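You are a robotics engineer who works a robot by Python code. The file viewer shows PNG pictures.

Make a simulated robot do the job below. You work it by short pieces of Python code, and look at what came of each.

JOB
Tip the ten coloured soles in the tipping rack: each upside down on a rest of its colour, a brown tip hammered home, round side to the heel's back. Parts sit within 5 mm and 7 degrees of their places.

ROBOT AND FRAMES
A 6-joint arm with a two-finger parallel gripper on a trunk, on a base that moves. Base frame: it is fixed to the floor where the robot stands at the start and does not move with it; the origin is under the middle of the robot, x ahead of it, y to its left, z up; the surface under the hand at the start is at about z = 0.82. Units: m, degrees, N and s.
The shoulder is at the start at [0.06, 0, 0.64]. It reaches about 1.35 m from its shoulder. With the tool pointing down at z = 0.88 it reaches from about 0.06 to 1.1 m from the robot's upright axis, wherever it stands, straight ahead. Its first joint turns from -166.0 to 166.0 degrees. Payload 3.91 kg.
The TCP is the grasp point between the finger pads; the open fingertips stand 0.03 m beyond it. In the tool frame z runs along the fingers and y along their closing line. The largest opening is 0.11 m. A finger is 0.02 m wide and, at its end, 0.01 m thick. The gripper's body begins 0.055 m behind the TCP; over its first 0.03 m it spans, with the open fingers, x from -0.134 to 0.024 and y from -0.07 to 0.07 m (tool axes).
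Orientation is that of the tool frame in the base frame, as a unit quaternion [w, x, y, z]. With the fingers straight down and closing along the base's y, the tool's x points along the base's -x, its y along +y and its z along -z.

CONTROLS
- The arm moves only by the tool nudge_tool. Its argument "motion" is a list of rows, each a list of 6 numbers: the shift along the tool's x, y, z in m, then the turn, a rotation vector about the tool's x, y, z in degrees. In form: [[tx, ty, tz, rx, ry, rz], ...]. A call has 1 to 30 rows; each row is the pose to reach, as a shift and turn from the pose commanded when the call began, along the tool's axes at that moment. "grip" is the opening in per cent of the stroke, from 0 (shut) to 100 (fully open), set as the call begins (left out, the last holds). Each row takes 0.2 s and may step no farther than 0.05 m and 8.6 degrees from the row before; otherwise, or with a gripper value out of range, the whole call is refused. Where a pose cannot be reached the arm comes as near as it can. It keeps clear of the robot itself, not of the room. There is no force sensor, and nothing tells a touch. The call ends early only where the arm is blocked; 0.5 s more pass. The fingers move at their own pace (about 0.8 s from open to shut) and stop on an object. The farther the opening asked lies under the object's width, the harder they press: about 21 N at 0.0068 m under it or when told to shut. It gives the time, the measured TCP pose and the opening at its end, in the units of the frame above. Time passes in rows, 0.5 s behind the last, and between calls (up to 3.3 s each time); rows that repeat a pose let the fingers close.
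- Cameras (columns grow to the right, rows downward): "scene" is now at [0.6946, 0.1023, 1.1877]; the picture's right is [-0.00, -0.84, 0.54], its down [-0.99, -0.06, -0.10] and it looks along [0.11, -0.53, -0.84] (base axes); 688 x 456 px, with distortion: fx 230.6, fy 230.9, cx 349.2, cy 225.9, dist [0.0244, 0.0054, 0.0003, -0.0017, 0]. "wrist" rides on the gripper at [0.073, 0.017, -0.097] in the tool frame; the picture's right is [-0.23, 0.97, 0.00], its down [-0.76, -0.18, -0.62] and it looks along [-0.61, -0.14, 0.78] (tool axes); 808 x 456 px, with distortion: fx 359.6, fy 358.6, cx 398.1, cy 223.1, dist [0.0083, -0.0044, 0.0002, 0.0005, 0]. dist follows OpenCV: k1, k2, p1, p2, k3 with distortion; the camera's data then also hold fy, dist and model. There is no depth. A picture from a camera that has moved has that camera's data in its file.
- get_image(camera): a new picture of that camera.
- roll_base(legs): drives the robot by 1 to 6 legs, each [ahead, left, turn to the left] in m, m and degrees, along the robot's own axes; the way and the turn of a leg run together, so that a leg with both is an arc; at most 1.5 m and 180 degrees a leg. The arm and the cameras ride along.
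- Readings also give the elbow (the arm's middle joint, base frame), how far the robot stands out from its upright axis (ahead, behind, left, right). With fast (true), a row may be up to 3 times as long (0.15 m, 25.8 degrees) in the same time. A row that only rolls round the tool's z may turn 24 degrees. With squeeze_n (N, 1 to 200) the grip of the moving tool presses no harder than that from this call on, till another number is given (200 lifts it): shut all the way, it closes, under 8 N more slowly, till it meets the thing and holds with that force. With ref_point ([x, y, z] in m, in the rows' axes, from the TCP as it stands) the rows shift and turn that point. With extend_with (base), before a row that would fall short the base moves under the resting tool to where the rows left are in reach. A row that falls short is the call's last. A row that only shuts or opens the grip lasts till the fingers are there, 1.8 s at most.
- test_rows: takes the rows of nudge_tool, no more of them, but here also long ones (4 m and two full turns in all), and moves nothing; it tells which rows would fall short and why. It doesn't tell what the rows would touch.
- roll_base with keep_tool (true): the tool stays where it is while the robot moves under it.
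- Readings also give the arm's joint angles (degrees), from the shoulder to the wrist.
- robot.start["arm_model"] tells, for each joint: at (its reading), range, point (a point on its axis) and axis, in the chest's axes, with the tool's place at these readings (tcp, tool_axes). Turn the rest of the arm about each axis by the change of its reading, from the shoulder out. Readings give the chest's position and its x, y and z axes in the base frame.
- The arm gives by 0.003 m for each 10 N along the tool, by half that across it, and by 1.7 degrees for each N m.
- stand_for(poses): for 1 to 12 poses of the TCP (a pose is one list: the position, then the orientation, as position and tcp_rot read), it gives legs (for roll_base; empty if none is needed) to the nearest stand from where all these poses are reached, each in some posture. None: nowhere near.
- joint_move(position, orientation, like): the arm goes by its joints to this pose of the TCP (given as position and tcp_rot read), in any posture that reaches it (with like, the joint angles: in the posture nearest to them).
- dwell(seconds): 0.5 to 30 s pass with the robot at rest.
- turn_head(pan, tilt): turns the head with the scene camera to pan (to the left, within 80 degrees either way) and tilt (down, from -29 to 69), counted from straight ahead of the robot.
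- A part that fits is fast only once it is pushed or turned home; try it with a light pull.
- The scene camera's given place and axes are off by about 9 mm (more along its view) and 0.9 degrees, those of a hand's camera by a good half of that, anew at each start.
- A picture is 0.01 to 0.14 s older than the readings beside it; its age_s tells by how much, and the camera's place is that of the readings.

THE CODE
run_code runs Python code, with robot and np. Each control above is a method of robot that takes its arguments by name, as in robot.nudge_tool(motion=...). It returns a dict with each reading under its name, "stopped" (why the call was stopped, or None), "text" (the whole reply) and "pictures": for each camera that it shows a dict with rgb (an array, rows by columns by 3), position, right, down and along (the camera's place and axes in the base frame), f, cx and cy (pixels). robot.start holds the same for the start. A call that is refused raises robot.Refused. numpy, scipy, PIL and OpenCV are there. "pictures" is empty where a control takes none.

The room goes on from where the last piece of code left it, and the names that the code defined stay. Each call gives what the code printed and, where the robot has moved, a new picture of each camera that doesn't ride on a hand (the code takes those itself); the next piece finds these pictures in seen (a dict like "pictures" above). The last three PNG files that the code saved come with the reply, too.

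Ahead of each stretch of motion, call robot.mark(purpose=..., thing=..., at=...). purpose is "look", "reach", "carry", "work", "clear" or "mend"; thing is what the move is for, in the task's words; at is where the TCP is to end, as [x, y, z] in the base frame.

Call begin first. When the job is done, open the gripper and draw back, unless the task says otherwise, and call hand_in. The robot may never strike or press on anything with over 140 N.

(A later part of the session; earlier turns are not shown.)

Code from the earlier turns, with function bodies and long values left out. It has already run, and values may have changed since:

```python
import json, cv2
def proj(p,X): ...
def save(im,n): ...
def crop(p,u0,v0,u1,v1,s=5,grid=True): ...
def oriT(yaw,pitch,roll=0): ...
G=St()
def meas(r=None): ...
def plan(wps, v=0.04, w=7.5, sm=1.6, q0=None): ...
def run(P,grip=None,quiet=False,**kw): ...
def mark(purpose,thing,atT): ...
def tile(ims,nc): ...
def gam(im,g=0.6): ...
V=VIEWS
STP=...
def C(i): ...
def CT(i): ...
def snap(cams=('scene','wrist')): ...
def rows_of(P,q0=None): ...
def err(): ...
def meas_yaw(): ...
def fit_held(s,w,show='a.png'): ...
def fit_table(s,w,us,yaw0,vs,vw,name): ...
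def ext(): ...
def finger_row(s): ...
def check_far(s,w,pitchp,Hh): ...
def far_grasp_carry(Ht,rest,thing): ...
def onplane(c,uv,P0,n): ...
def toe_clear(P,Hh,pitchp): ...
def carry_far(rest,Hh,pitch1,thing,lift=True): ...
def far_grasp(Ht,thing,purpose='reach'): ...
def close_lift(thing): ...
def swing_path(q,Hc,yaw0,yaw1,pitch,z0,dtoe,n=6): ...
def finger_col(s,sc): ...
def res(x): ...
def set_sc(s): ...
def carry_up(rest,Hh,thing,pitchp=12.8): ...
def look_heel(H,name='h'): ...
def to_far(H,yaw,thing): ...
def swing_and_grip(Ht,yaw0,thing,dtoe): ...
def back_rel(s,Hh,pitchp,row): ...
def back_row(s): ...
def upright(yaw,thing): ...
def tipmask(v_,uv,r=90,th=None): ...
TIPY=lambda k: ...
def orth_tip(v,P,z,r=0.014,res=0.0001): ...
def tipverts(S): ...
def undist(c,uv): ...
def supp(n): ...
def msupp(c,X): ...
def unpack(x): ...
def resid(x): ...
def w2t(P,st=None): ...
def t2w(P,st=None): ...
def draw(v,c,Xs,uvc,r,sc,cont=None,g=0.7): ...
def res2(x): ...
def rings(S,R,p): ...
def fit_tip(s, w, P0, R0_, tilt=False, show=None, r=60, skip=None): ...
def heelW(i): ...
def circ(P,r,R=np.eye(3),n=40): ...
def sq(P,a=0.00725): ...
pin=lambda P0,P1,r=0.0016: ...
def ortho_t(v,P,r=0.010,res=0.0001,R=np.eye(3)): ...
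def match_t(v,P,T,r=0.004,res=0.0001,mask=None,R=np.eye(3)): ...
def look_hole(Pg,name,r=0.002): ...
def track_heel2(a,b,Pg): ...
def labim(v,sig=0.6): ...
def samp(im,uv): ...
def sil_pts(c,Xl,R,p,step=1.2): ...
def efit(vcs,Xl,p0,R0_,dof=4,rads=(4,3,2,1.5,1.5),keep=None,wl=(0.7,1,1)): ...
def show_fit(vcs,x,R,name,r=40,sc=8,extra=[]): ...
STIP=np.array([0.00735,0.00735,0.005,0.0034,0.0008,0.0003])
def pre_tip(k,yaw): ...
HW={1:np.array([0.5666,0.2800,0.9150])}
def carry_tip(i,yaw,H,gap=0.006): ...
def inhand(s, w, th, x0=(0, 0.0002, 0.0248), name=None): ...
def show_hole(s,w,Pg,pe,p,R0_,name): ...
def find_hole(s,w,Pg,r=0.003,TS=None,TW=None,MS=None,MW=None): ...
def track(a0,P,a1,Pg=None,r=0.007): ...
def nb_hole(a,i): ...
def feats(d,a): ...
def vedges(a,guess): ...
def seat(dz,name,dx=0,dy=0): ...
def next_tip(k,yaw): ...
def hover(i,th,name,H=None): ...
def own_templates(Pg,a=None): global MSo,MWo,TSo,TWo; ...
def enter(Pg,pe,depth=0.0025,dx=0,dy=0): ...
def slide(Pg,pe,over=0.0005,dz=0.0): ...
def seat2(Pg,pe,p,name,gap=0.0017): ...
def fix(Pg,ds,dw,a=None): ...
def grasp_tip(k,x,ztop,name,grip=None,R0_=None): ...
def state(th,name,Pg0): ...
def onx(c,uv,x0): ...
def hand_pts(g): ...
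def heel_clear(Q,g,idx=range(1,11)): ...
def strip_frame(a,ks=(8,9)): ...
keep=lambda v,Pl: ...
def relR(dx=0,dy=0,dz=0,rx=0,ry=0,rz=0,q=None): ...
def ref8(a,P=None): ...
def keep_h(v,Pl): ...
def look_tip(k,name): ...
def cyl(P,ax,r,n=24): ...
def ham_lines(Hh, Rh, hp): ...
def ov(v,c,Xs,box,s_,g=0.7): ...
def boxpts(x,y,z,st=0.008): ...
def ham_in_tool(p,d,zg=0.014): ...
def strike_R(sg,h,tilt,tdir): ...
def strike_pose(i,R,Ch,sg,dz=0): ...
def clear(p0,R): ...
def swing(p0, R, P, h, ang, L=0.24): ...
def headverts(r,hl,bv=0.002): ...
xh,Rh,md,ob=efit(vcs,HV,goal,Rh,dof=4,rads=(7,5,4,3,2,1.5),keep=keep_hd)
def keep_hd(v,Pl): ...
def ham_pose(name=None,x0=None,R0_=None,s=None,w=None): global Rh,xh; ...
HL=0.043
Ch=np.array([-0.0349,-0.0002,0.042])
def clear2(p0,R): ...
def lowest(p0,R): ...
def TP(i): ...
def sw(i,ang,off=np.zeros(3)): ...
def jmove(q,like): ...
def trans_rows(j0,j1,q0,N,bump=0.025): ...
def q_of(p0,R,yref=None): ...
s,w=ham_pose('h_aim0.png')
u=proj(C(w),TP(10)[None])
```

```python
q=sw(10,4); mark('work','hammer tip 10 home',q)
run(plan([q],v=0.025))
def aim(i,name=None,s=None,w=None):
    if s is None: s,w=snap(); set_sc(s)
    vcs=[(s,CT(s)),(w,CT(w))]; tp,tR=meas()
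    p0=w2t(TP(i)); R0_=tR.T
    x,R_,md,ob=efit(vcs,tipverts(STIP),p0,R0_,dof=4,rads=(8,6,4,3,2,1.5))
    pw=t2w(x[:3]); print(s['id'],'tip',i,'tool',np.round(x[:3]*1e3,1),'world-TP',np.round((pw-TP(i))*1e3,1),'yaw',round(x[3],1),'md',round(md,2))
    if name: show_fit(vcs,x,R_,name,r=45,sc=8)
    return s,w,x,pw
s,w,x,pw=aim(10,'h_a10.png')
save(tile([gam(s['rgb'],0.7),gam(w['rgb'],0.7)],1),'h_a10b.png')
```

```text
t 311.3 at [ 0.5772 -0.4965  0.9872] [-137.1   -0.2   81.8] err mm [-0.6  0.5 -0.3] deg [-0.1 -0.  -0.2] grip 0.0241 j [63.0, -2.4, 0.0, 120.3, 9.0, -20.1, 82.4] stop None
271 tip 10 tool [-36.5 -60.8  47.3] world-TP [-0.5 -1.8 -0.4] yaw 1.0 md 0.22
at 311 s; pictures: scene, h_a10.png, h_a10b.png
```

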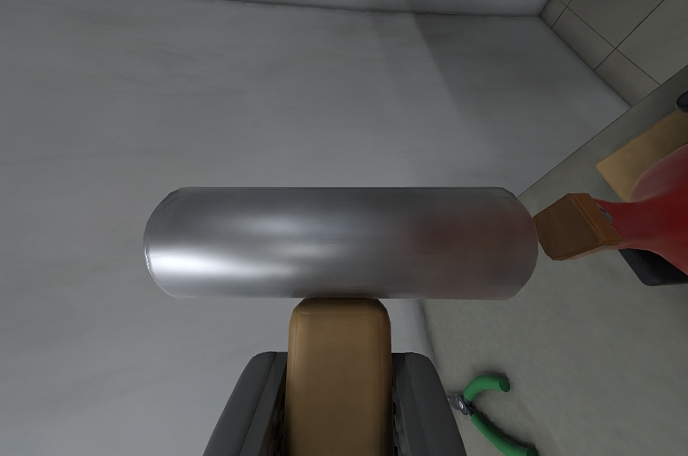

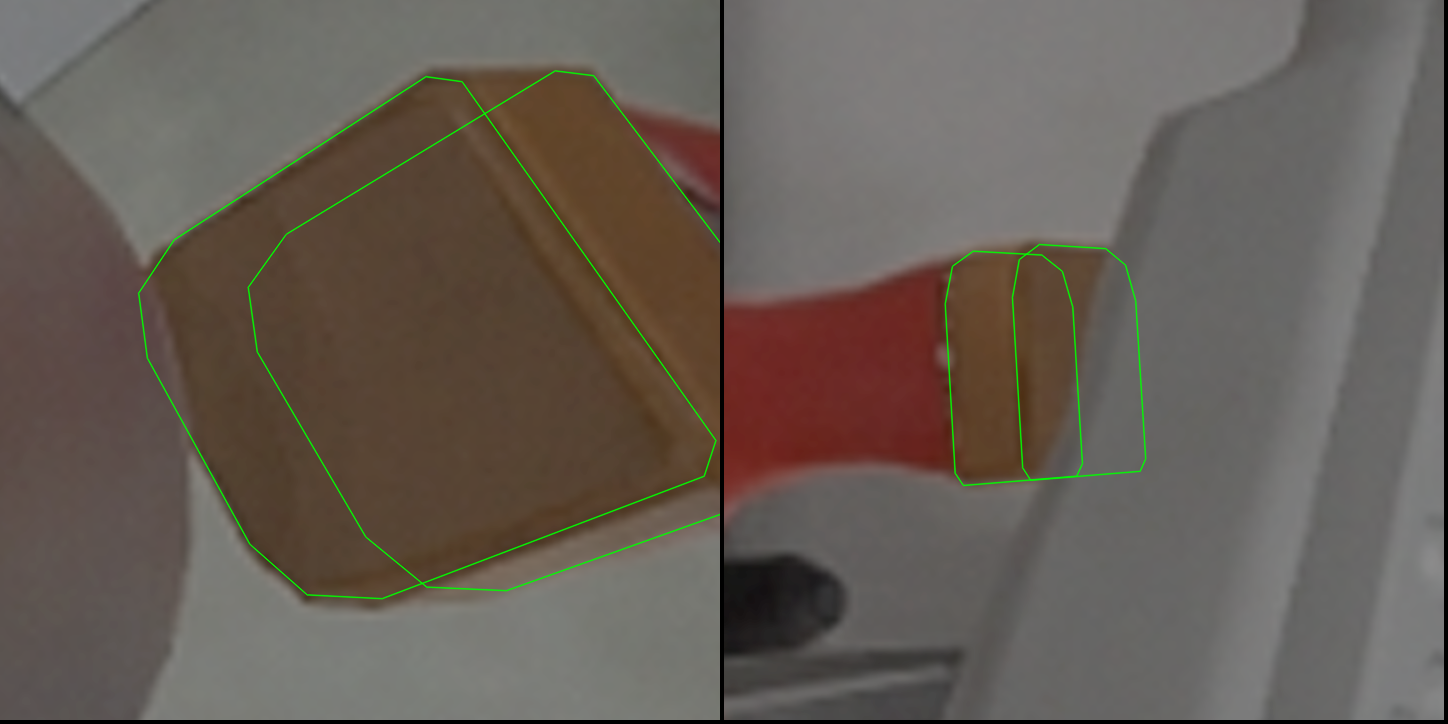

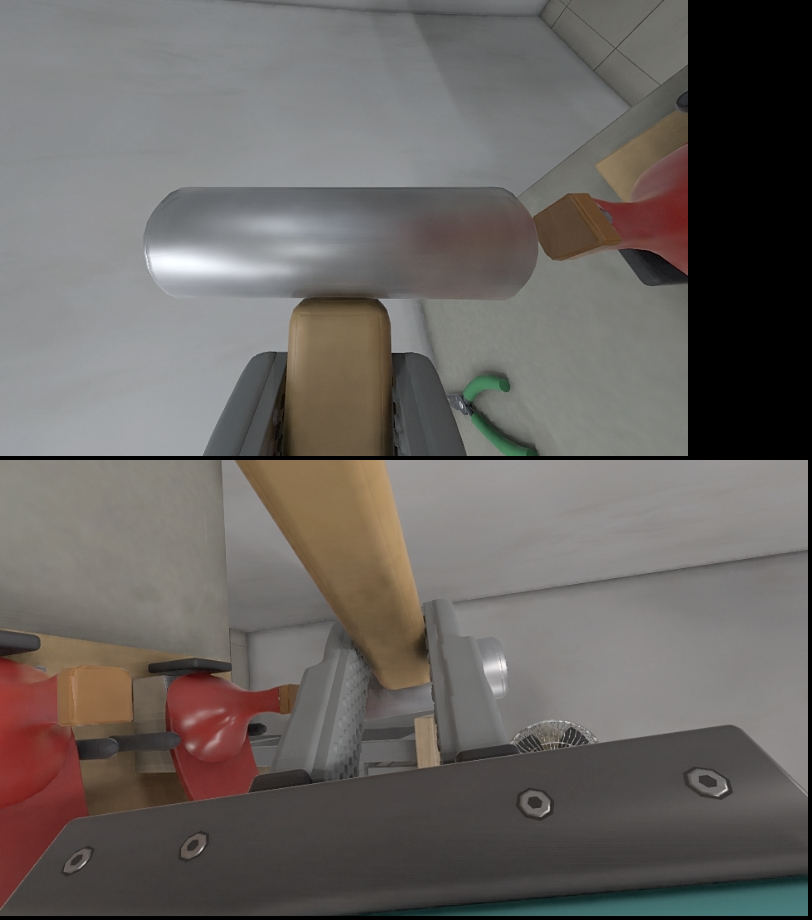

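```python
save(tile([gam(crop(w,40,195,150,285,7,True),0.7),gam(crop(w,260,215,310,265,12.6,True),0.7),gam(crop(s,560,180,640,270,7,True),0.7)],3),'h_base10.png')
print(np.round(proj(C(w),TP(9)[None]),1), C(w)['position'] if isinstance(C(w),dict) else C(w))
```

```text
[[109.1 240.6]] [ 0.5666 -0.385   1.0178]
at 311 s; pictures: none, as the robot has not moved
```

```python
im=tile([gam(crop(w,40,195,150,285,7,True),0.7),gam(crop(w,260,215,310,265,12,True),0.7)],2); print(im.shape)
save(im,'h_base10c.png')
```

```text
(634, 1548, 3)
at 311 s; pictures: h_base10c.png
```

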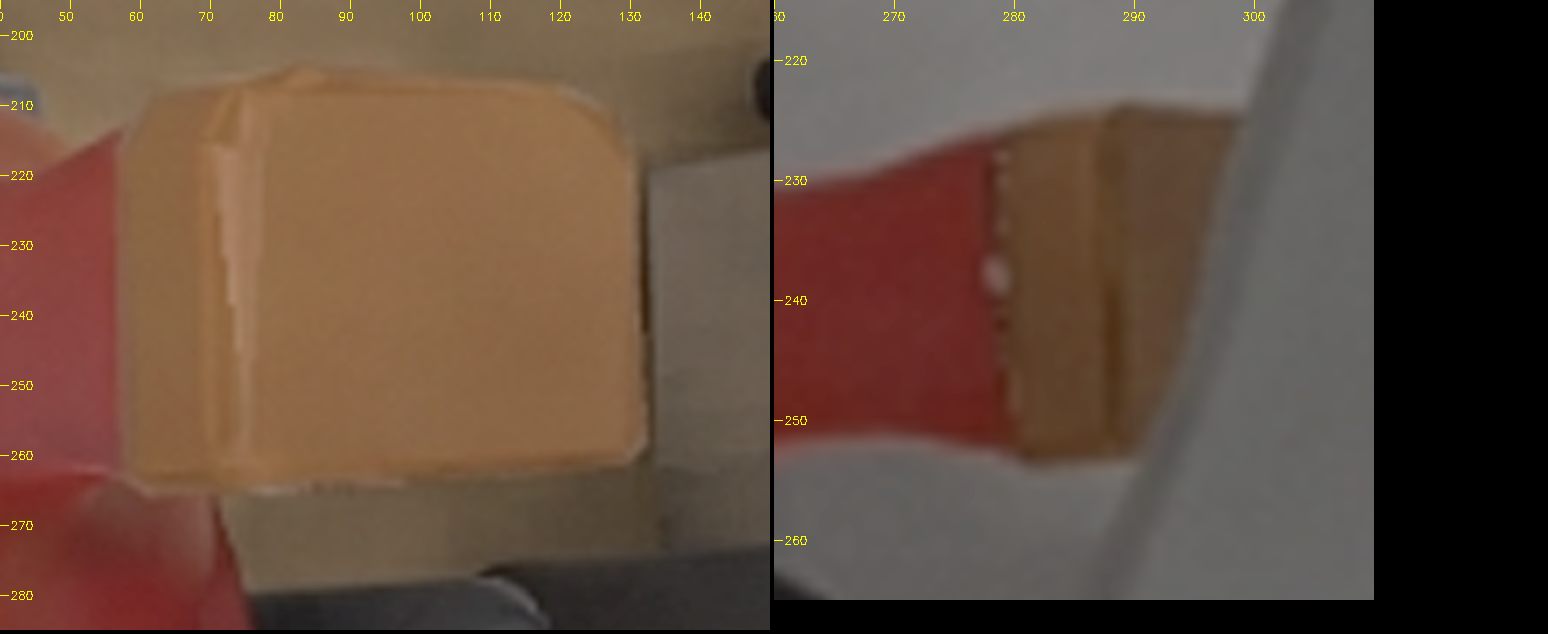

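```python
HWo={i:HW[i].copy() for i in HW}
OFF=np.array([-0.0003,-0.0015,0.0])
q=sw(10,23,OFF); print(robot.test_rows(motion=rows_of([q]))['text'][:300])
mark('work','hammer tip 10 home',sw(10,0,OFF))
r=run([q],fast=True)
print(r['text']); print({k:(v.keys(),v.get('age_s')) for k,v in r['pictures'].items()})
r_end=r; p_end=meas()
s,w=snap(); set_sc(s)
print(s.keys())
```

```text
every row is in reach
t 312.1 at [ 0.5535 -0.4744  1.0508] [-136.8   -0.1  100.7] err mm [-1.5  0.   0.6] deg [ 0.1  0.1 -0.3] grip 0.0241 j [63.2, -5.2, 0.0, 123.5, 4.0, -39.3, 86.6] stop None
time_s: 312.1
position: [0.3689, -0.6288, 1.0508]
tcp_rot: [0.753, 0.624, 0.133, 0.162]
grip_width: 0.0241
joint angles: [63.2, -5.2, 0.0, 123.5, 4.0, -39.3, 86.6]
elbow: [0.0554, 0.0076, 1.2363]
joints allow a turn about the tool's z of: [80.0, -260.0]
robot x, y, heading: [0.0026, 0.0002, -0.2]
stands out: [0.413, 0.305, 0.305, 0.663]
chest position: [0.0614, -0.0015, 0.6397]
chest axes: [[1.0, 0.0, -0.0019], [0.0, 1.0, 0.0019], [0.0019, -0.0019, 1.0]]
head pan, tilt: [0.0, 20.1]
{}
dict_keys(['position', 'right', 'down', 'along', 'f', 'cx', 'cy', 'fy', 'dist', 'model', 'age_s', 'rgb', 'cam', 'tp', 'tR', 'grip', 'head', 'q', 'id', 'st'])
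at 312 s; pictures: scene
```

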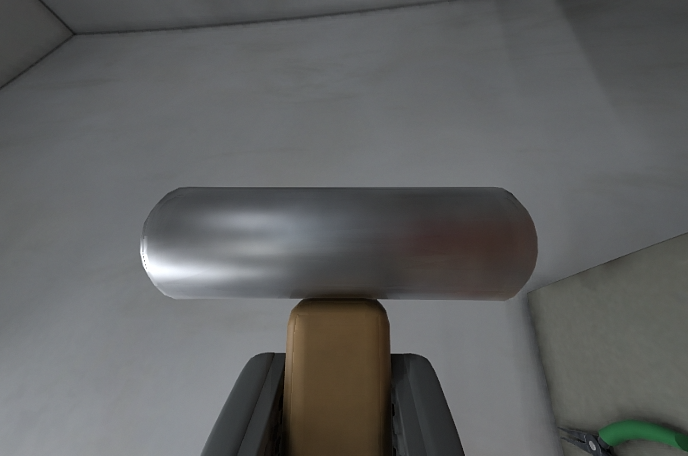

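```python
r=robot.get_image(camera='wrist'); print(r['text']); print(r_end['position'], r.get('position'))
s,w=ham_pose()
print([ (k) for k in robot.start.keys()])
print(robot.start['text'][:3000])
```

```text
taken
[0.3689, -0.6288, 1.0508] None
275 hammer head [-34.7   0.1  42.6] -0.2 0.4 axis [-0.004  1.     0.005]
['stopped', 'text', 'time_s', 'position', 'tcp_rot', 'grip_width', 'joint angles', 'elbow', 'robot x, y, heading', 'stands out', 'chest position', 'chest axes', 'head pan, tilt', 'pictures', 'arm_model']
time_s: 0.0
position: [0.5731, 0.1544, 1.1418]
tcp_rot: [0.0, 0.0, 1.0, 0.001]
grip_width: 0.1102
joint angles: [-16.9, -4.9, 0.0, 87.8, 0.0, 97.0, 16.9]
elbow: [0.0545, -0.0018, 1.2358]
robot x, y, heading: [0.0026, 0.0002, -0.2]
stands out: [0.709, 0.305, 0.305, 0.305]
chest position: [0.0622, 0.0002, 0.639]
chest axes: [[1.0, 0.0, -0.0025], [0.0, 1.0, -0.0005], [0.0025, 0.0005, 1.0]]
head pan, tilt: [-32.6, -6.5]
at 312 s; pictures: none, as the robot has not moved
```

```python
def camtool(v,st):
    tp,tR=STP[st]; return tR.T@(np.array(v['position'])-tp), tR.T@np.array([v['right'],v['down'],v['along']]).T
for i in [268,270,272,274,276]:
    v=V[i]; a,b=camtool(v,v['st']); print(i,v['cam'],np.round(a*1e3,2),np.round(b[:,2],4),v['age_s'],np.round(v['position'],4))
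print(r['pictures']['wrist']['position'])
print(robot.start['arm_model'])
```

```text
268 wrist [ 71.51  17.99 -94.3 ] [-0.6076 -0.1386  0.7821] 0.03 [ 0.563  -0.3752  1.0509]
270 wrist [ 71.51  17.99 -94.3 ] [-0.6076 -0.1386  0.7821] 0.03 [ 0.563  -0.3752  1.0509]
272 wrist [ 71.83  17.2  -97.5 ] [-0.6077 -0.1406  0.7815] 0.025 [ 0.5658 -0.3788  1.0185]
274 wrist [ 72.2   19.34 -95.32] [-0.6041 -0.1437  0.7839] 0.054 [ 0.5396 -0.3541  1.0522]
276 wrist [ 72.2   19.34 -95.32] [-0.6041 -0.1437  0.7839] 0.054 [ 0.5396 -0.3541  1.0522]
[ 0.3949 -0.5105  1.0522]
{'at': [-16.92, -4.89, 0.0, 87.75, 0.04, 96.96, 16.92], 'range': [[-164.0, 164.0], [-84.0, 118.0], [0.0, 0.0], [2.0, 147.0], [-164.0, 164.0], [-115.0, 115.0], [-172.0, 172.0]], 'point': [[-0.0012, -0.0002, -0.1493], [-0.0016, -0.0003, 0.0007], [-0.0166, -0.0048, 0.1778], [-0.0074, -0.0019, 0.5952], [0.1532, 0.047, 0.6633], [0.5063, 0.1544, 0.7105], [0.5067, 0.1545, 0.6405]], 'axis': [[0.0025, 0.0005, -1.0], [-0.291, 0.9567, -0.0003], [0.0, 0.0, 0.0], [-0.291, 0.9567, -0.0003], [0.949, 0.2887, 0.1268], [-0.2911, 0.9567, 0.0004], [0.0052, 0.002, -1.0]], 'slides': [False, False, False, False, False, False, False], 'tcp': [0.5074, 0.1548, 0.5055], 'tool_axes': [[-1.0, 0.0, -0.0052], [0.0, 1.0, 0.002], [0.0052, 0.002, -1.0]]}
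at 312 s; pictures: none, as the robot has not moved
```

```python
def shift(a,b,box):
    u0,v0,u1,v1=box
    A=cv2.GaussianBlur(cv2.cvtColor(a['rgb'],cv2.COLOR_RGB2GRAY).astype(np.float32),(0,0),1.0)[v0:v1,u0:u1]; B=cv2.GaussianBlur(cv2.cvtColor(b['rgb'],cv2.COLOR_RGB2GRAY).astype(np.float32),(0,0),1.0)[v0:v1,u0:u1]
    Wm=np.eye(2,3,dtype=np.float32)
    try: cc,Wm=cv2.findTransformECC(A,B,Wm,cv2.MOTION_TRANSLATION,(3,100,1e-6),None,1)
    except Exception as e: return None
    return np.round(Wm[:,2],3),round(cc,4)
print('scene',V[273]['age_s'],V[275]['age_s'],shift(V[273],V[275],(540,400,688,456)),shift(V[273],V[275],(500,250,688,380)),shift(V[273],V[275],(120,170,240,320)))
print('wrist',shift(V[274],V[276],(0,150,200,320)),shift(V[274],V[276],(300,100,520,260)))
print('prev',shift(V[271],V[271],(540,150,688,300)))
save(tile([gam(V[274]['rgb'],0.7),gam(V[276]['rgb'],0.7)],1),'h_lag.png')
```

```text
scene 0.057 0.057 (array([0.009, 0.013], dtype=float32), 0.9998) (array([0.014, 0.001], dtype=float32), 0.9995) (array([-0.001,  0.009], dtype=float32), 0.9999)
wrist (array([ 0.009, -0.015], dtype=float32), 0.9998) (array([-0.001,  0.007], dtype=float32), 0.9999)
prev (array([ 0., -0.], dtype=float32), 1.0)
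at 312 s; pictures: h_lag.png
```

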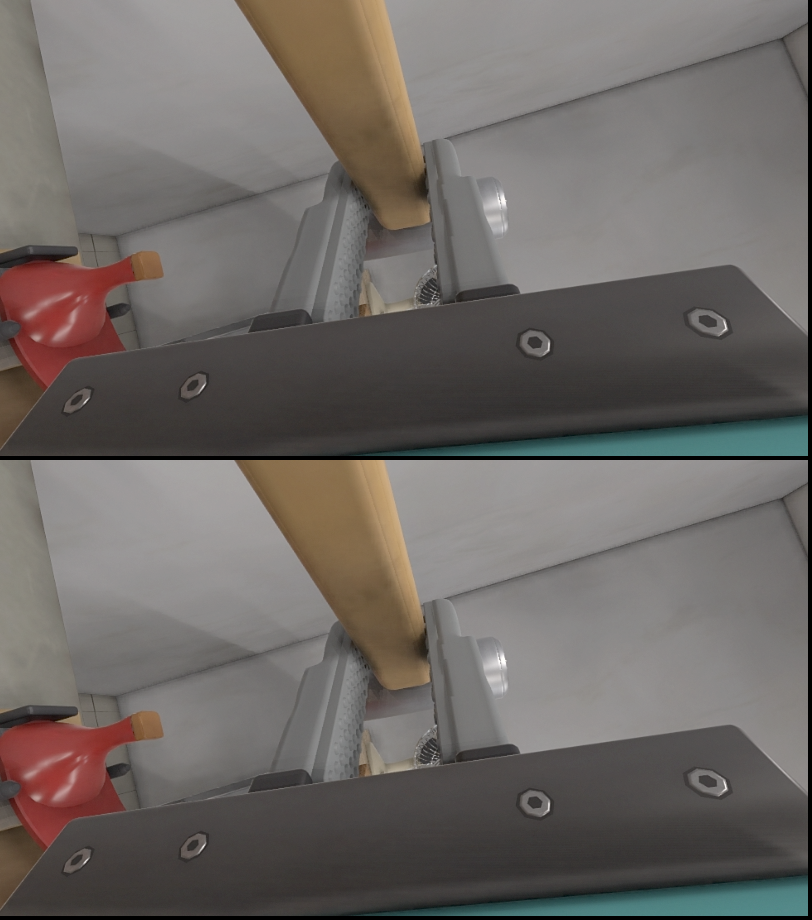

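```python
from scipy.signal import lfilter
def simf(z,kind,dt=0.002):
    t=np.arange(0,0.2*len(z)+0.6,dt); tk=np.arange(len(z))*0.2
    c=np.interp(t,tk,z)
    if kind[0]=='zoh': c=np.interp(np.ceil(t/0.1-1e-9)*0.1,tk,z)
    y=c-z[0]
    for k in kind[1:]:
        if k[0]=='lp': a=np.exp(-dt/k[1]); y=lfilter([1-a],[1,-a],y)
        if k[0]=='box': n=int(k[1]/dt); y=lfilter(np.ones(n)/n,[1],y)
    return t,y+z[0]
KINDS={'lp.04':['lin',('lp',.04)],'lp.07':['lin',('lp',.07)],'lp.1':['lin',('lp',.1)],'2x.05':['lin',('lp',.05),('lp',.05)],'2x.075':['lin',('lp',.075),('lp',.075)],'box.1+.05':['lin',('box',.1),('lp',.05)],'box.2+.05':['lin',('box',.2),('lp',.05)],'3x.05':['lin',('lp',.05),('lp',.05),('lp',.05)]}
for z in [[96,-11,-11,96],[88,-19,-19,88],[88,-19,0,88],[80,-27,-5,80],[80,-27,80],[70,-37,70],[80,-27,20,80]]:
    o=[]
    for k,kd in KINDS.items():
        t,y=simf(np.array(z,float),kd); j=np.argmax(y<0)
        o.append('%s %.0f/%.2f'%(k,-y.min(),(y[j-1]-y[j])/2 if j else 0))
    print(z,' | '.join(o))
```

```text
[96, -11, -11, 96] lp.04 11/0.28 | lp.07 9/0.16 | lp.1 5/0.11 | 2x.05 9/0.17 | 2x.075 3/0.11 | box.1+.05 10/0.22 | box.2+.05 8/0.20 | 3x.05 6/0.15
[88, -19, -19, 88] lp.04 19/0.48 | lp.07 17/0.27 | lp.1 13/0.19 | 2x.05 17/0.27 | 2x.075 11/0.19 | box.1+.05 18/0.34 | box.2+.05 16/0.28 | 3x.05 14/0.23
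[88, -19, 0, 88] lp.04 12/0.47 | lp.07 7/0.21 | lp.1 2/0.08 | 2x.05 7/0.20 | 2x.075 1/0.06 | box.1+.05 9/0.29 | box.2+.05 7/0.21 | 3x.05 4/0.14
[80, -27, -5, 80] lp.04 19/0.53 | lp.07 14/0.35 | lp.1 9/0.20 | 2x.05 14/0.32 | 2x.075 8/0.17 | box.1+.05 16/0.39 | box.2+.05 14/0.29 | 3x.05 11/0.24
[80, -27, 80] lp.04 12/0.53 | lp.07 2/0.20 | lp.1 -6/0.00 | 2x.05 -0/0.00 | 2x.075 -12/0.00 | box.1+.05 4/0.26 | box.2+.05 -5/0.00 | 3x.05 -7/0.00
[70, -37, 70] lp.04 22/0.53 | lp.07 12/0.50 | lp.1 4/0.22 | 2x.05 10/0.37 | 2x.075 -2/0.00 | box.1+.05 14/0.43 | box.2+.05 5/0.20 | 3x.05 3/0.18
[80, -27, 20, 80] lp.04 16/0.53 | lp.07 8/0.32 | lp.1 1/0.09 | 2x.05 7/0.26 | 2x.075 -1/0.00 | box.1+.05 11/0.36 | box.2+.05 6/0.21 | 3x.05 3/0.14
at 312 s; pictures: none, as the robot has not moved
```

```python
q=sw(10,-5.5,OFF); print({k:round(v*1e3) for k,v in clear(q[:3],oriT(*q[3:])).items()})
P=[sw(10,a,OFF) for a in [19.5,-5.5,-1.2,6]]
print(robot.test_rows(motion=rows_of(P))['text'][:300])
mark('work','hammer tip 10 home',sw(10,0,OFF))
r=run(P,fast=True)
s,w=ham_pose()
s,w,x,pw=aim(10,'h_b10.png',s,w)
save(tile([gam(s['rgb'],0.7),gam(w['rgb'],0.7)],1),'h_b10b.png')
```

```text
{'fing': 14, 'body': 16, 'neck': 24, 'wrist': 32, 'head': 20, 'wcam': 50}
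every row is in reach
t 313.6 at [ 0.5727 -0.4987  0.993 ] [-137.2   -0.4   83.6] err mm [-3.1 -2.  -1.6] deg [-0.2 -0.2 -0.4] grip 0.0241 j [63.5, -2.6, 0.0, 120.5, 7.1, -21.8, 84.1] stop None
277 hammer head [-36.1   6.1  41.7] 0.2 0.1 axis [-0.001  1.     0.003]
277 tip 10 tool [-31.3 -68.5  47.9] world-TP [ 0.1 -1.7 -1.2] yaw 0.7 md 0.28
at 314 s; pictures: scene, h_b10.png, h_b10b.png
```

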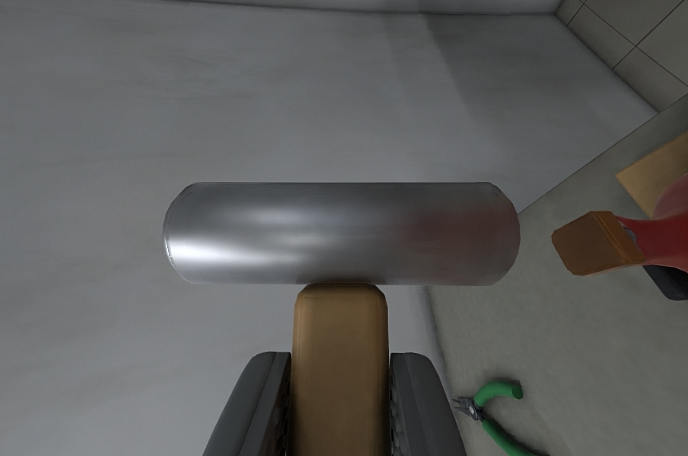

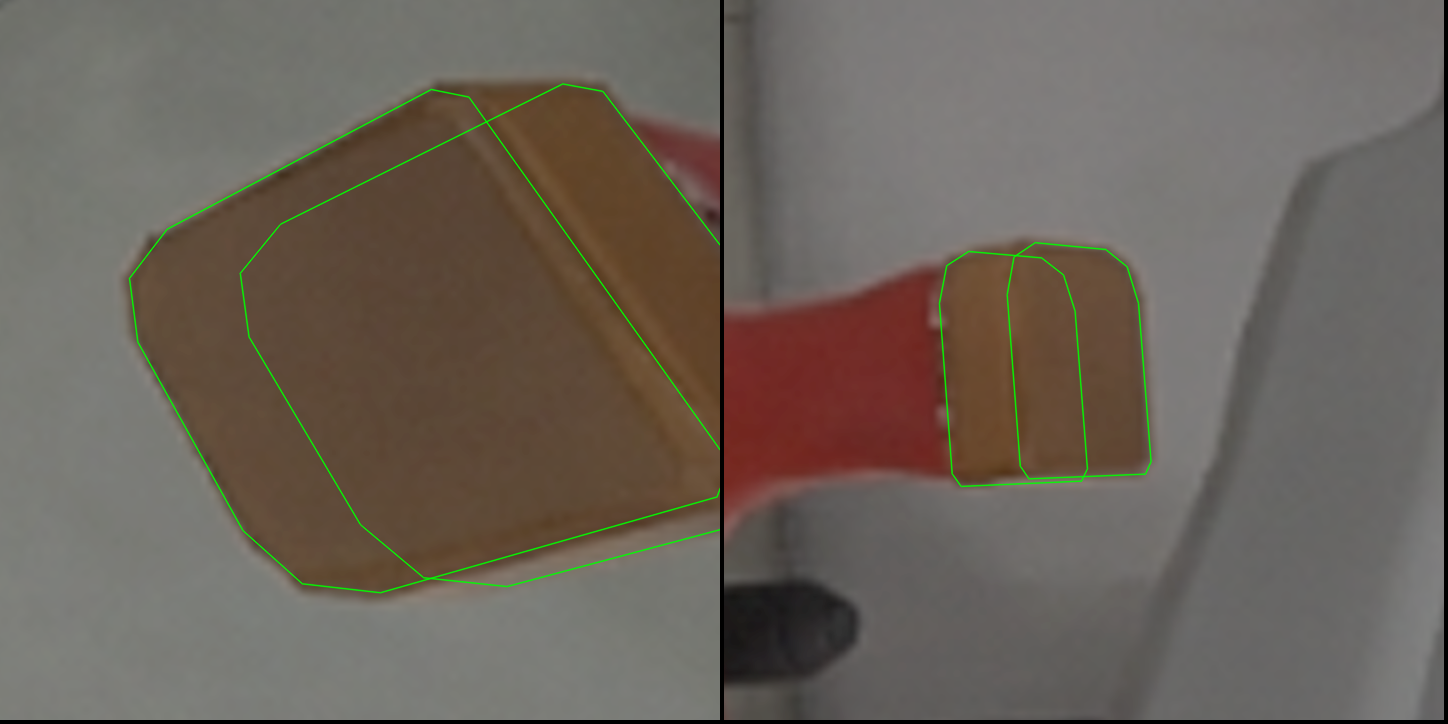

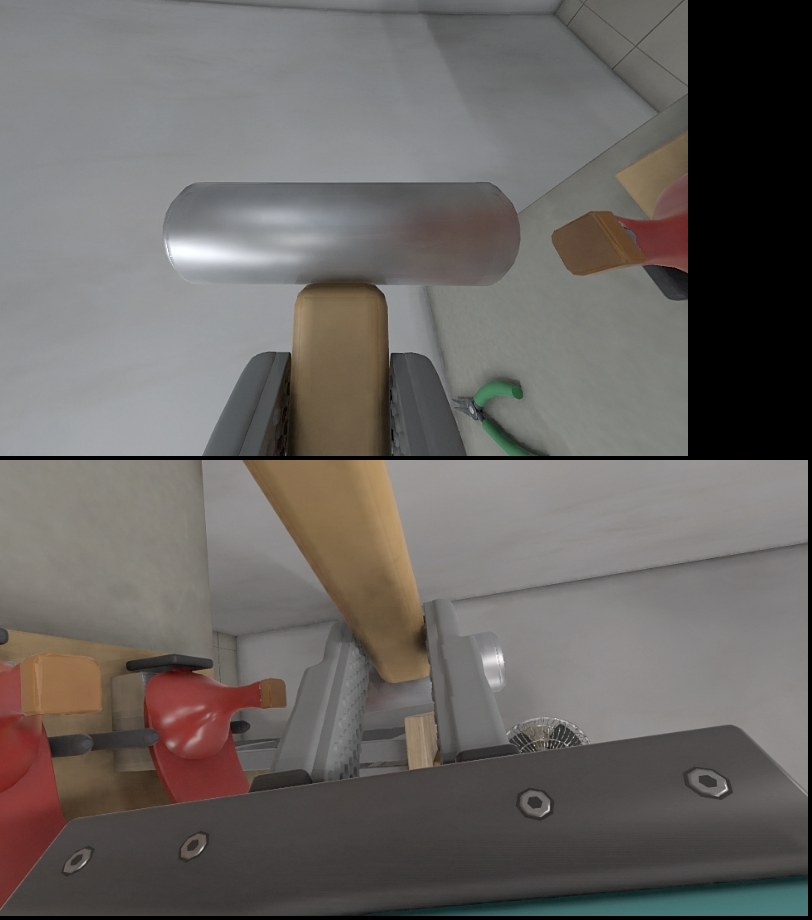

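```python
Rh0=np.array([[-0.8754,-0.001,-0.4834],[-0.0023,1.,0.0022],[0.4834,0.003,-0.8754]])
for dz in [0.003,0.006,0.009]:
    ham_pose(None,np.array([-0.036,0,0.0426+dz]),Rh0,s,w)
ham_pose('h_slip1.png',np.array([-0.036,0,0.048]),Rh0,s,w)
print(CT(s)['position'],CT(s)['along'],CT(w)['position'])
save(tile([gam(V[272]['rgb'],0.7)[:330,200:560],gam(w['rgb'],0.7)[:330,200:560],(0.5*gam(V[272]['rgb'],0.7)+0.5*gam(w['rgb'],0.7)).astype(np.uint8)[:330,200:560]],3),'h_slip1b.png')
```

```text
277 hammer head [-35.3  -0.9  47.2] 0.0 0.09 axis [-0.001  1.     0.003]
277 hammer head [-35.    0.2  48.3] -0.1 0.23 axis [-0.002  1.     0.003]
277 hammer head [-35.3   1.   47.2] 0.0 0.08 axis [-0.001  1.     0.003]
277 hammer head [-35.    0.2  48.3] -0.1 0.23 axis [-0.002  1.     0.003]
[-0.0598 -0.0031 -0.0153] [0.3385 0.0169 0.9408] [ 0.0682  0.0173 -0.0923]
at 314 s; pictures: h_slip1.png, h_slip1b.png
```

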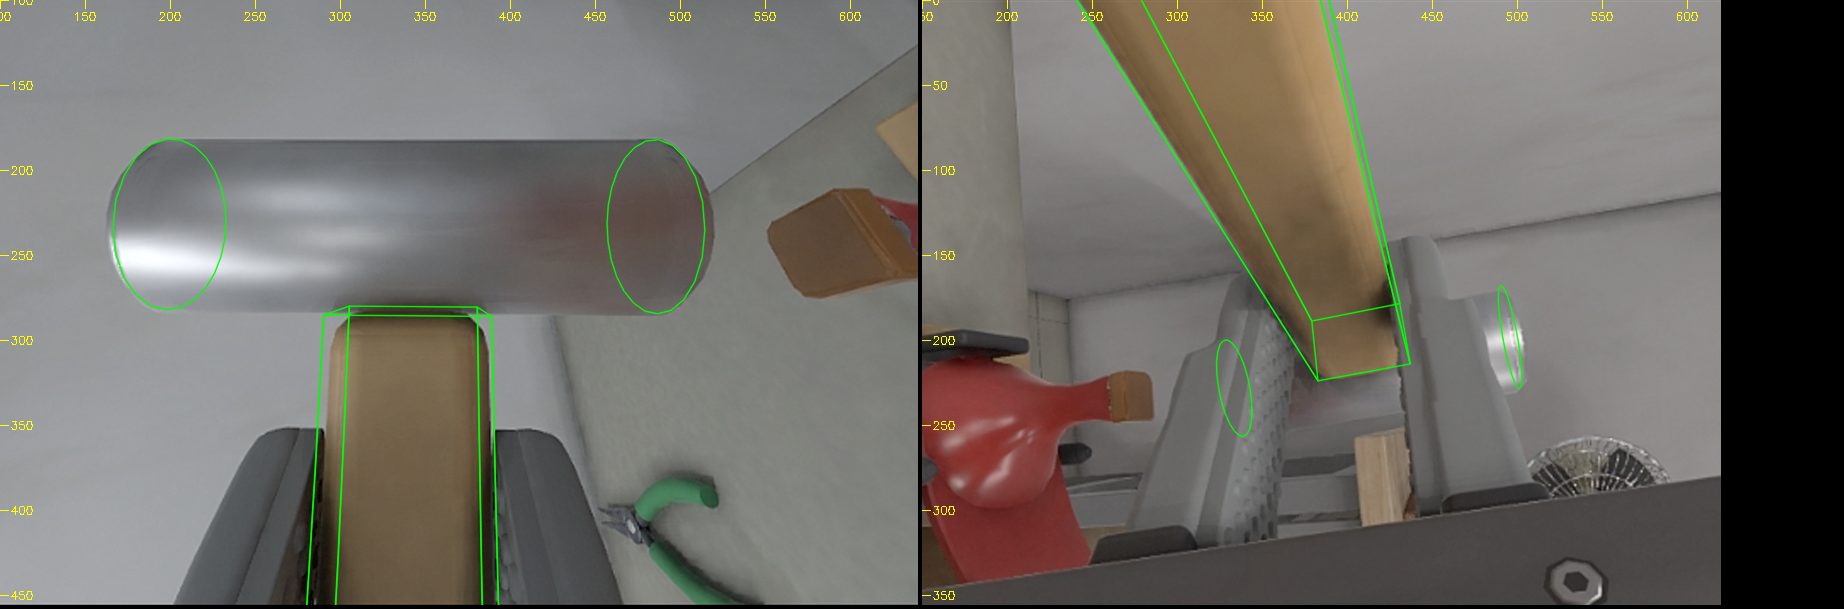

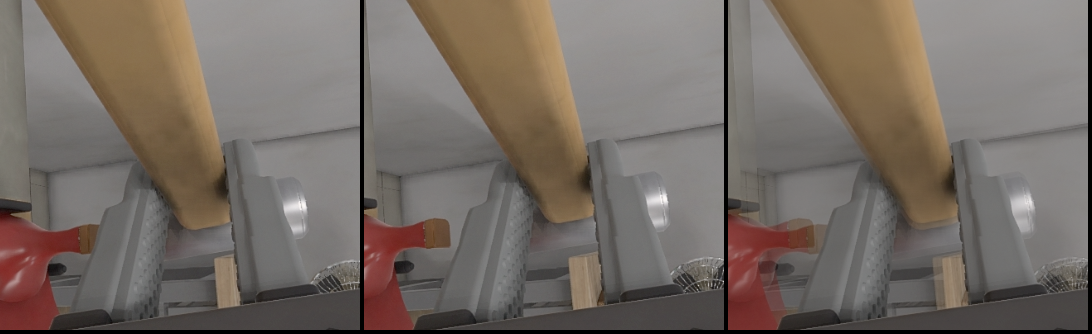

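```python
def tipfit(i,ids,dof=4):
    vs=[V[k] for k in ids]; st=vs[0]['st']; tp,tR=STP[st]; vcs=[(v,CT(v)) for v in vs]
    x,R_,md,ob=efit(vcs,tipverts(STIP),w2t(TP(i),st),tR.T,dof=dof,rads=(8,6,4,3,2,1.5)); return x,R_,vcs
def rectify(v,c,x,R_,face,span=0.014,px=40,zr=(-0.016,0.003)):
    # face: '+Y','-X',...: unwrap the plane of that side of the tip
    a=np.arange(-span,span,1e-3/px); z=np.arange(zr[1],zr[0],-1e-3/px); A,Z=np.meshgrid(a,z); d=0.0073*(1 if face[0]=='+' else -1)
    Pl=np.stack([A,np.full_like(A,d),Z],-1) if face[1]=='Y' else np.stack([np.full_like(A,d),A,Z],-1)
    uv=proj(c,Pl.reshape(-1,3)@R_.T+x[:3]).reshape(A.shape+(2,)).astype(np.float32)
    return gam(cv2.remap(v['rgb'],uv[...,0],uv[...,1],cv2.INTER_CUBIC),0.6)
ims=[]
for ids in [(271,272),(277,278)]:
    x,R_,vcs=tipfit(10,ids); print(np.round(x,4))
    ims+= [rectify(*vcs[0],x,R_,'-X',px=30),rectify(*vcs[1],x,R_,'+Y',px=30)]
save(tile(ims,2),'h_rect1.png')
```

```text
[-0.0365 -0.0608  0.0473  1.0334]
[-0.0313 -0.0685  0.0479  0.7079]
at 314 s; pictures: h_rect1.png
```

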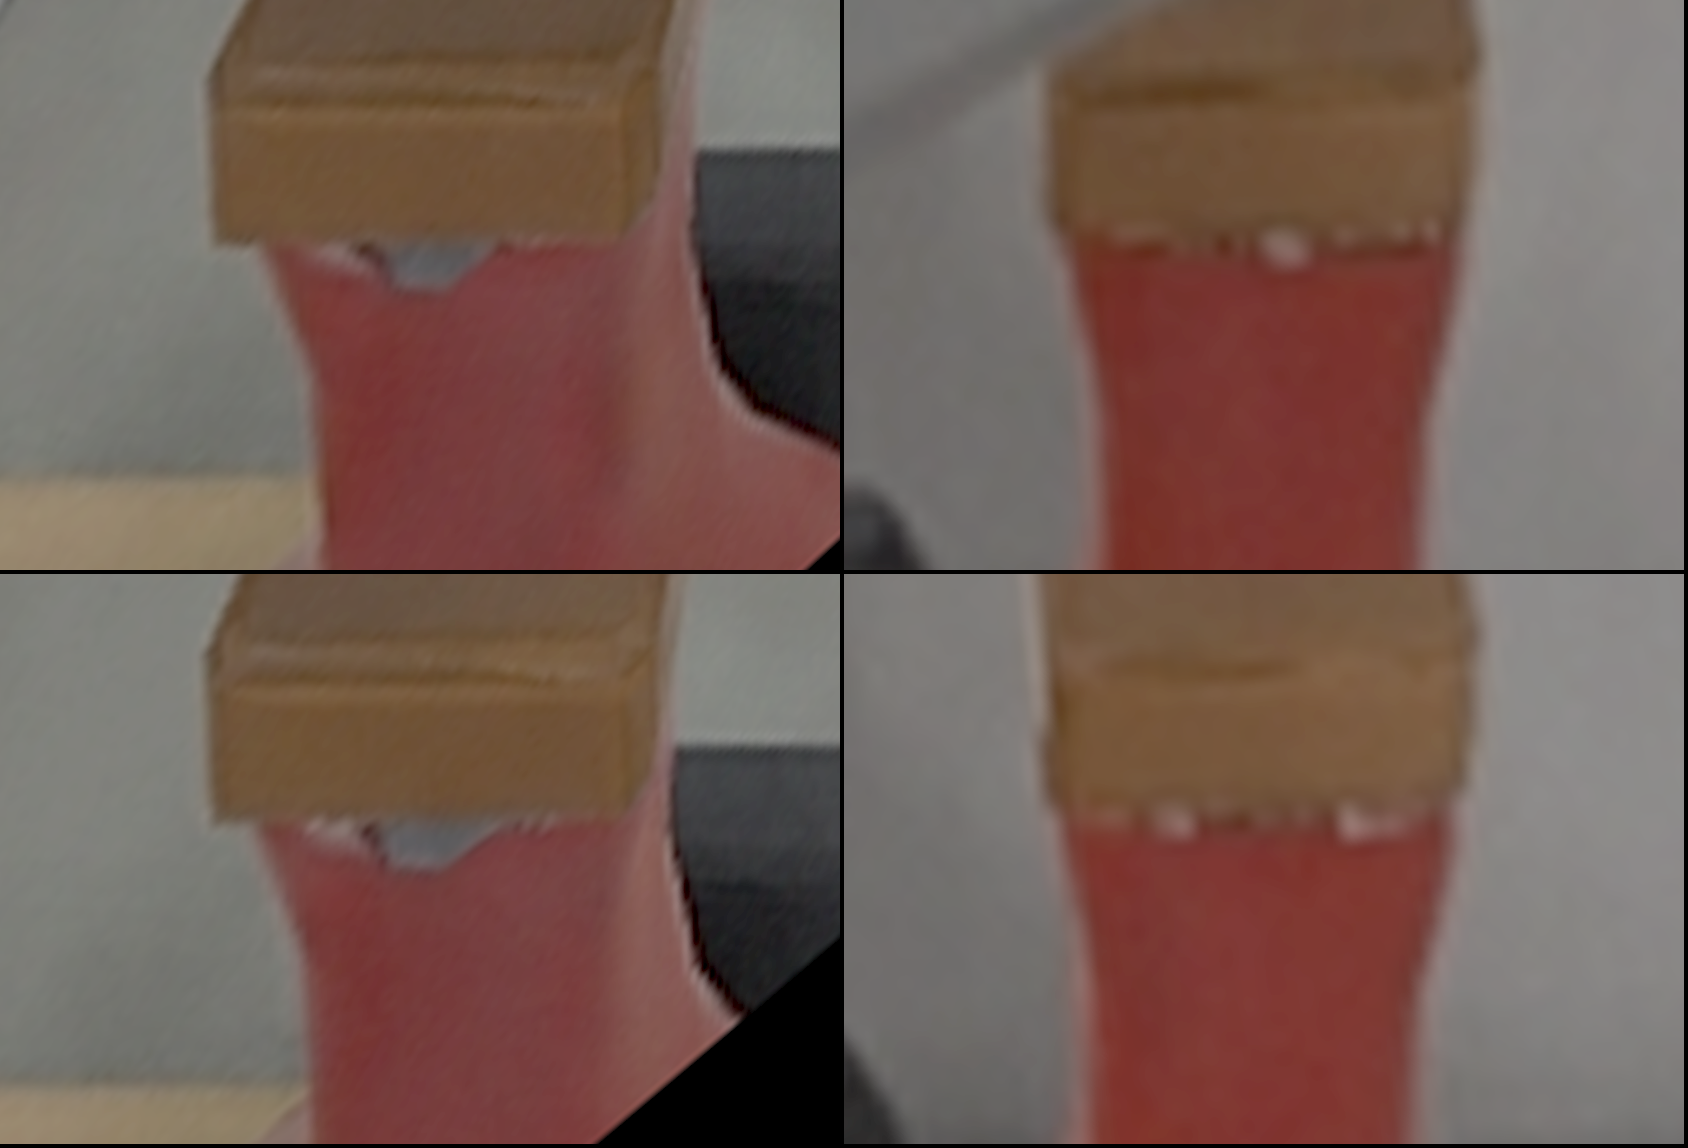

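```python
for i in range(236,279,1):
    v=V[i]; print(i,v['cam'],np.round(v['q'],3))
save(tile([gam(V[i]['rgb'],0.7) for i in [257,258,259,260]],2),'h_ov1.png')
save(tile([gam(V[i]['rgb'],0.7) for i in [261,262,263,264]],2),'h_ov2.png')
save(tile([gam(V[i]['rgb'],0.7) for i in [253,254,255,256]],2),'h_ov3.png')
```

```text
236 wrist [  0.576  -0.366   0.955 -89.4     0.      0.   ]
237 scene [  0.576  -0.366   0.945 -89.4     0.      0.   ]
238 wrist [  0.576  -0.366   0.945 -89.4     0.      0.   ]
239 scene [  0.637  -0.26    0.925 -89.4     0.      0.   ]
240 wrist [  0.637  -0.26    0.925 -89.4     0.      0.   ]
241 scene [  0.638  -0.261   0.906 -89.4     0.      0.   ]
242 wrist [  0.638  -0.261   0.906 -89.4     0.      0.   ]
243 scene [  0.577  -0.457   0.964 -89.4     0.      0.   ]
244 wrist [  0.577  -0.457   0.964 -89.4     0.      0.   ]
245 scene [  0.577  -0.457   0.957 -89.4     0.      0.   ]
246 wrist [  0.577  -0.457   0.957 -89.4     0.      0.   ]
247 scene [  0.577  -0.457   0.947 -89.4     0.      0.   ]
248 wrist [  0.577  -0.457   0.947 -89.4     0.      0.   ]
249 scene [  0.637  -0.296   0.925 -89.4     0.      0.   ]
250 wrist [  0.637  -0.296   0.925 -89.4     0.      0.   ]
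251 scene [  0.638  -0.298   0.904 -89.4     0.      0.   ]
252 wrist [  0.638  -0.298   0.904 -89.4     0.      0.   ]
253 scene [  0.578  -0.548   0.962 -89.4     0.      0.   ]
254 wrist [  0.578  -0.548   0.962 -89.4     0.      0.   ]
255 scene [  0.577  -0.549   0.954 -89.4     0.      0.   ]
256 wrist [  0.577  -0.549   0.954 -89.4     0.      0.   ]
257 scene [  0.577  -0.55    0.954 -89.4     0.      0.   ]
258 wrist [  0.577  -0.55    0.954 -89.4     0.      0.   ]
259 scene [  0.577  -0.55    0.947 -89.4     0.      0.   ]
260 wrist [  0.577  -0.55    0.947 -89.4     0.      0.   ]
261 scene [ 0.829 -0.551  0.887  0.8   30.     0.   ]
262 wrist [ 0.829 -0.551  0.887  0.8   30.     0.   ]
263 scene [ 0.85  -0.551  0.854  0.8   30.     0.   ]
264 wrist [ 0.85  -0.551  0.854  0.8   30.     0.   ]
265 scene [ 0.81  -0.551  1.014  0.8   30.     0.   ]
266 wrist [ 0.81  -0.551  1.014  0.8   30.     0.   ]
267 scene [   0.574   -0.493    1.027 -136.993   -0.209   86.002]
268 wrist [   0.574   -0.493    1.027 -136.993   -0.209   86.002]
269 scene [   0.574   -0.493    1.027 -136.993   -0.209   86.002]
270 wrist [   0.574   -0.493    1.027 -136.993   -0.209   86.002]
271 scene [   0.578   -0.497    0.988 -137.007   -0.209   82.002]
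272 wrist [   0.578   -0.497    0.988 -137.007   -0.209   82.002]
273 scene [   0.555   -0.474    1.05  -136.939   -0.2    101.002]
274 wrist [   0.555   -0.474    1.05  -136.939   -0.2    101.002]
275 scene [   0.555   -0.474    1.05  -136.939   -0.2    101.002]
276 wrist [   0.555   -0.474    1.05  -136.939   -0.2    101.002]
277 scene [   0.576   -0.497    0.995 -137.      -0.209   84.002]
278 wrist [   0.576   -0.497    0.995 -137.      -0.209   84.002]
at 314 s; pictures: h_ov1.png, h_ov2.png, h_ov3.png
```

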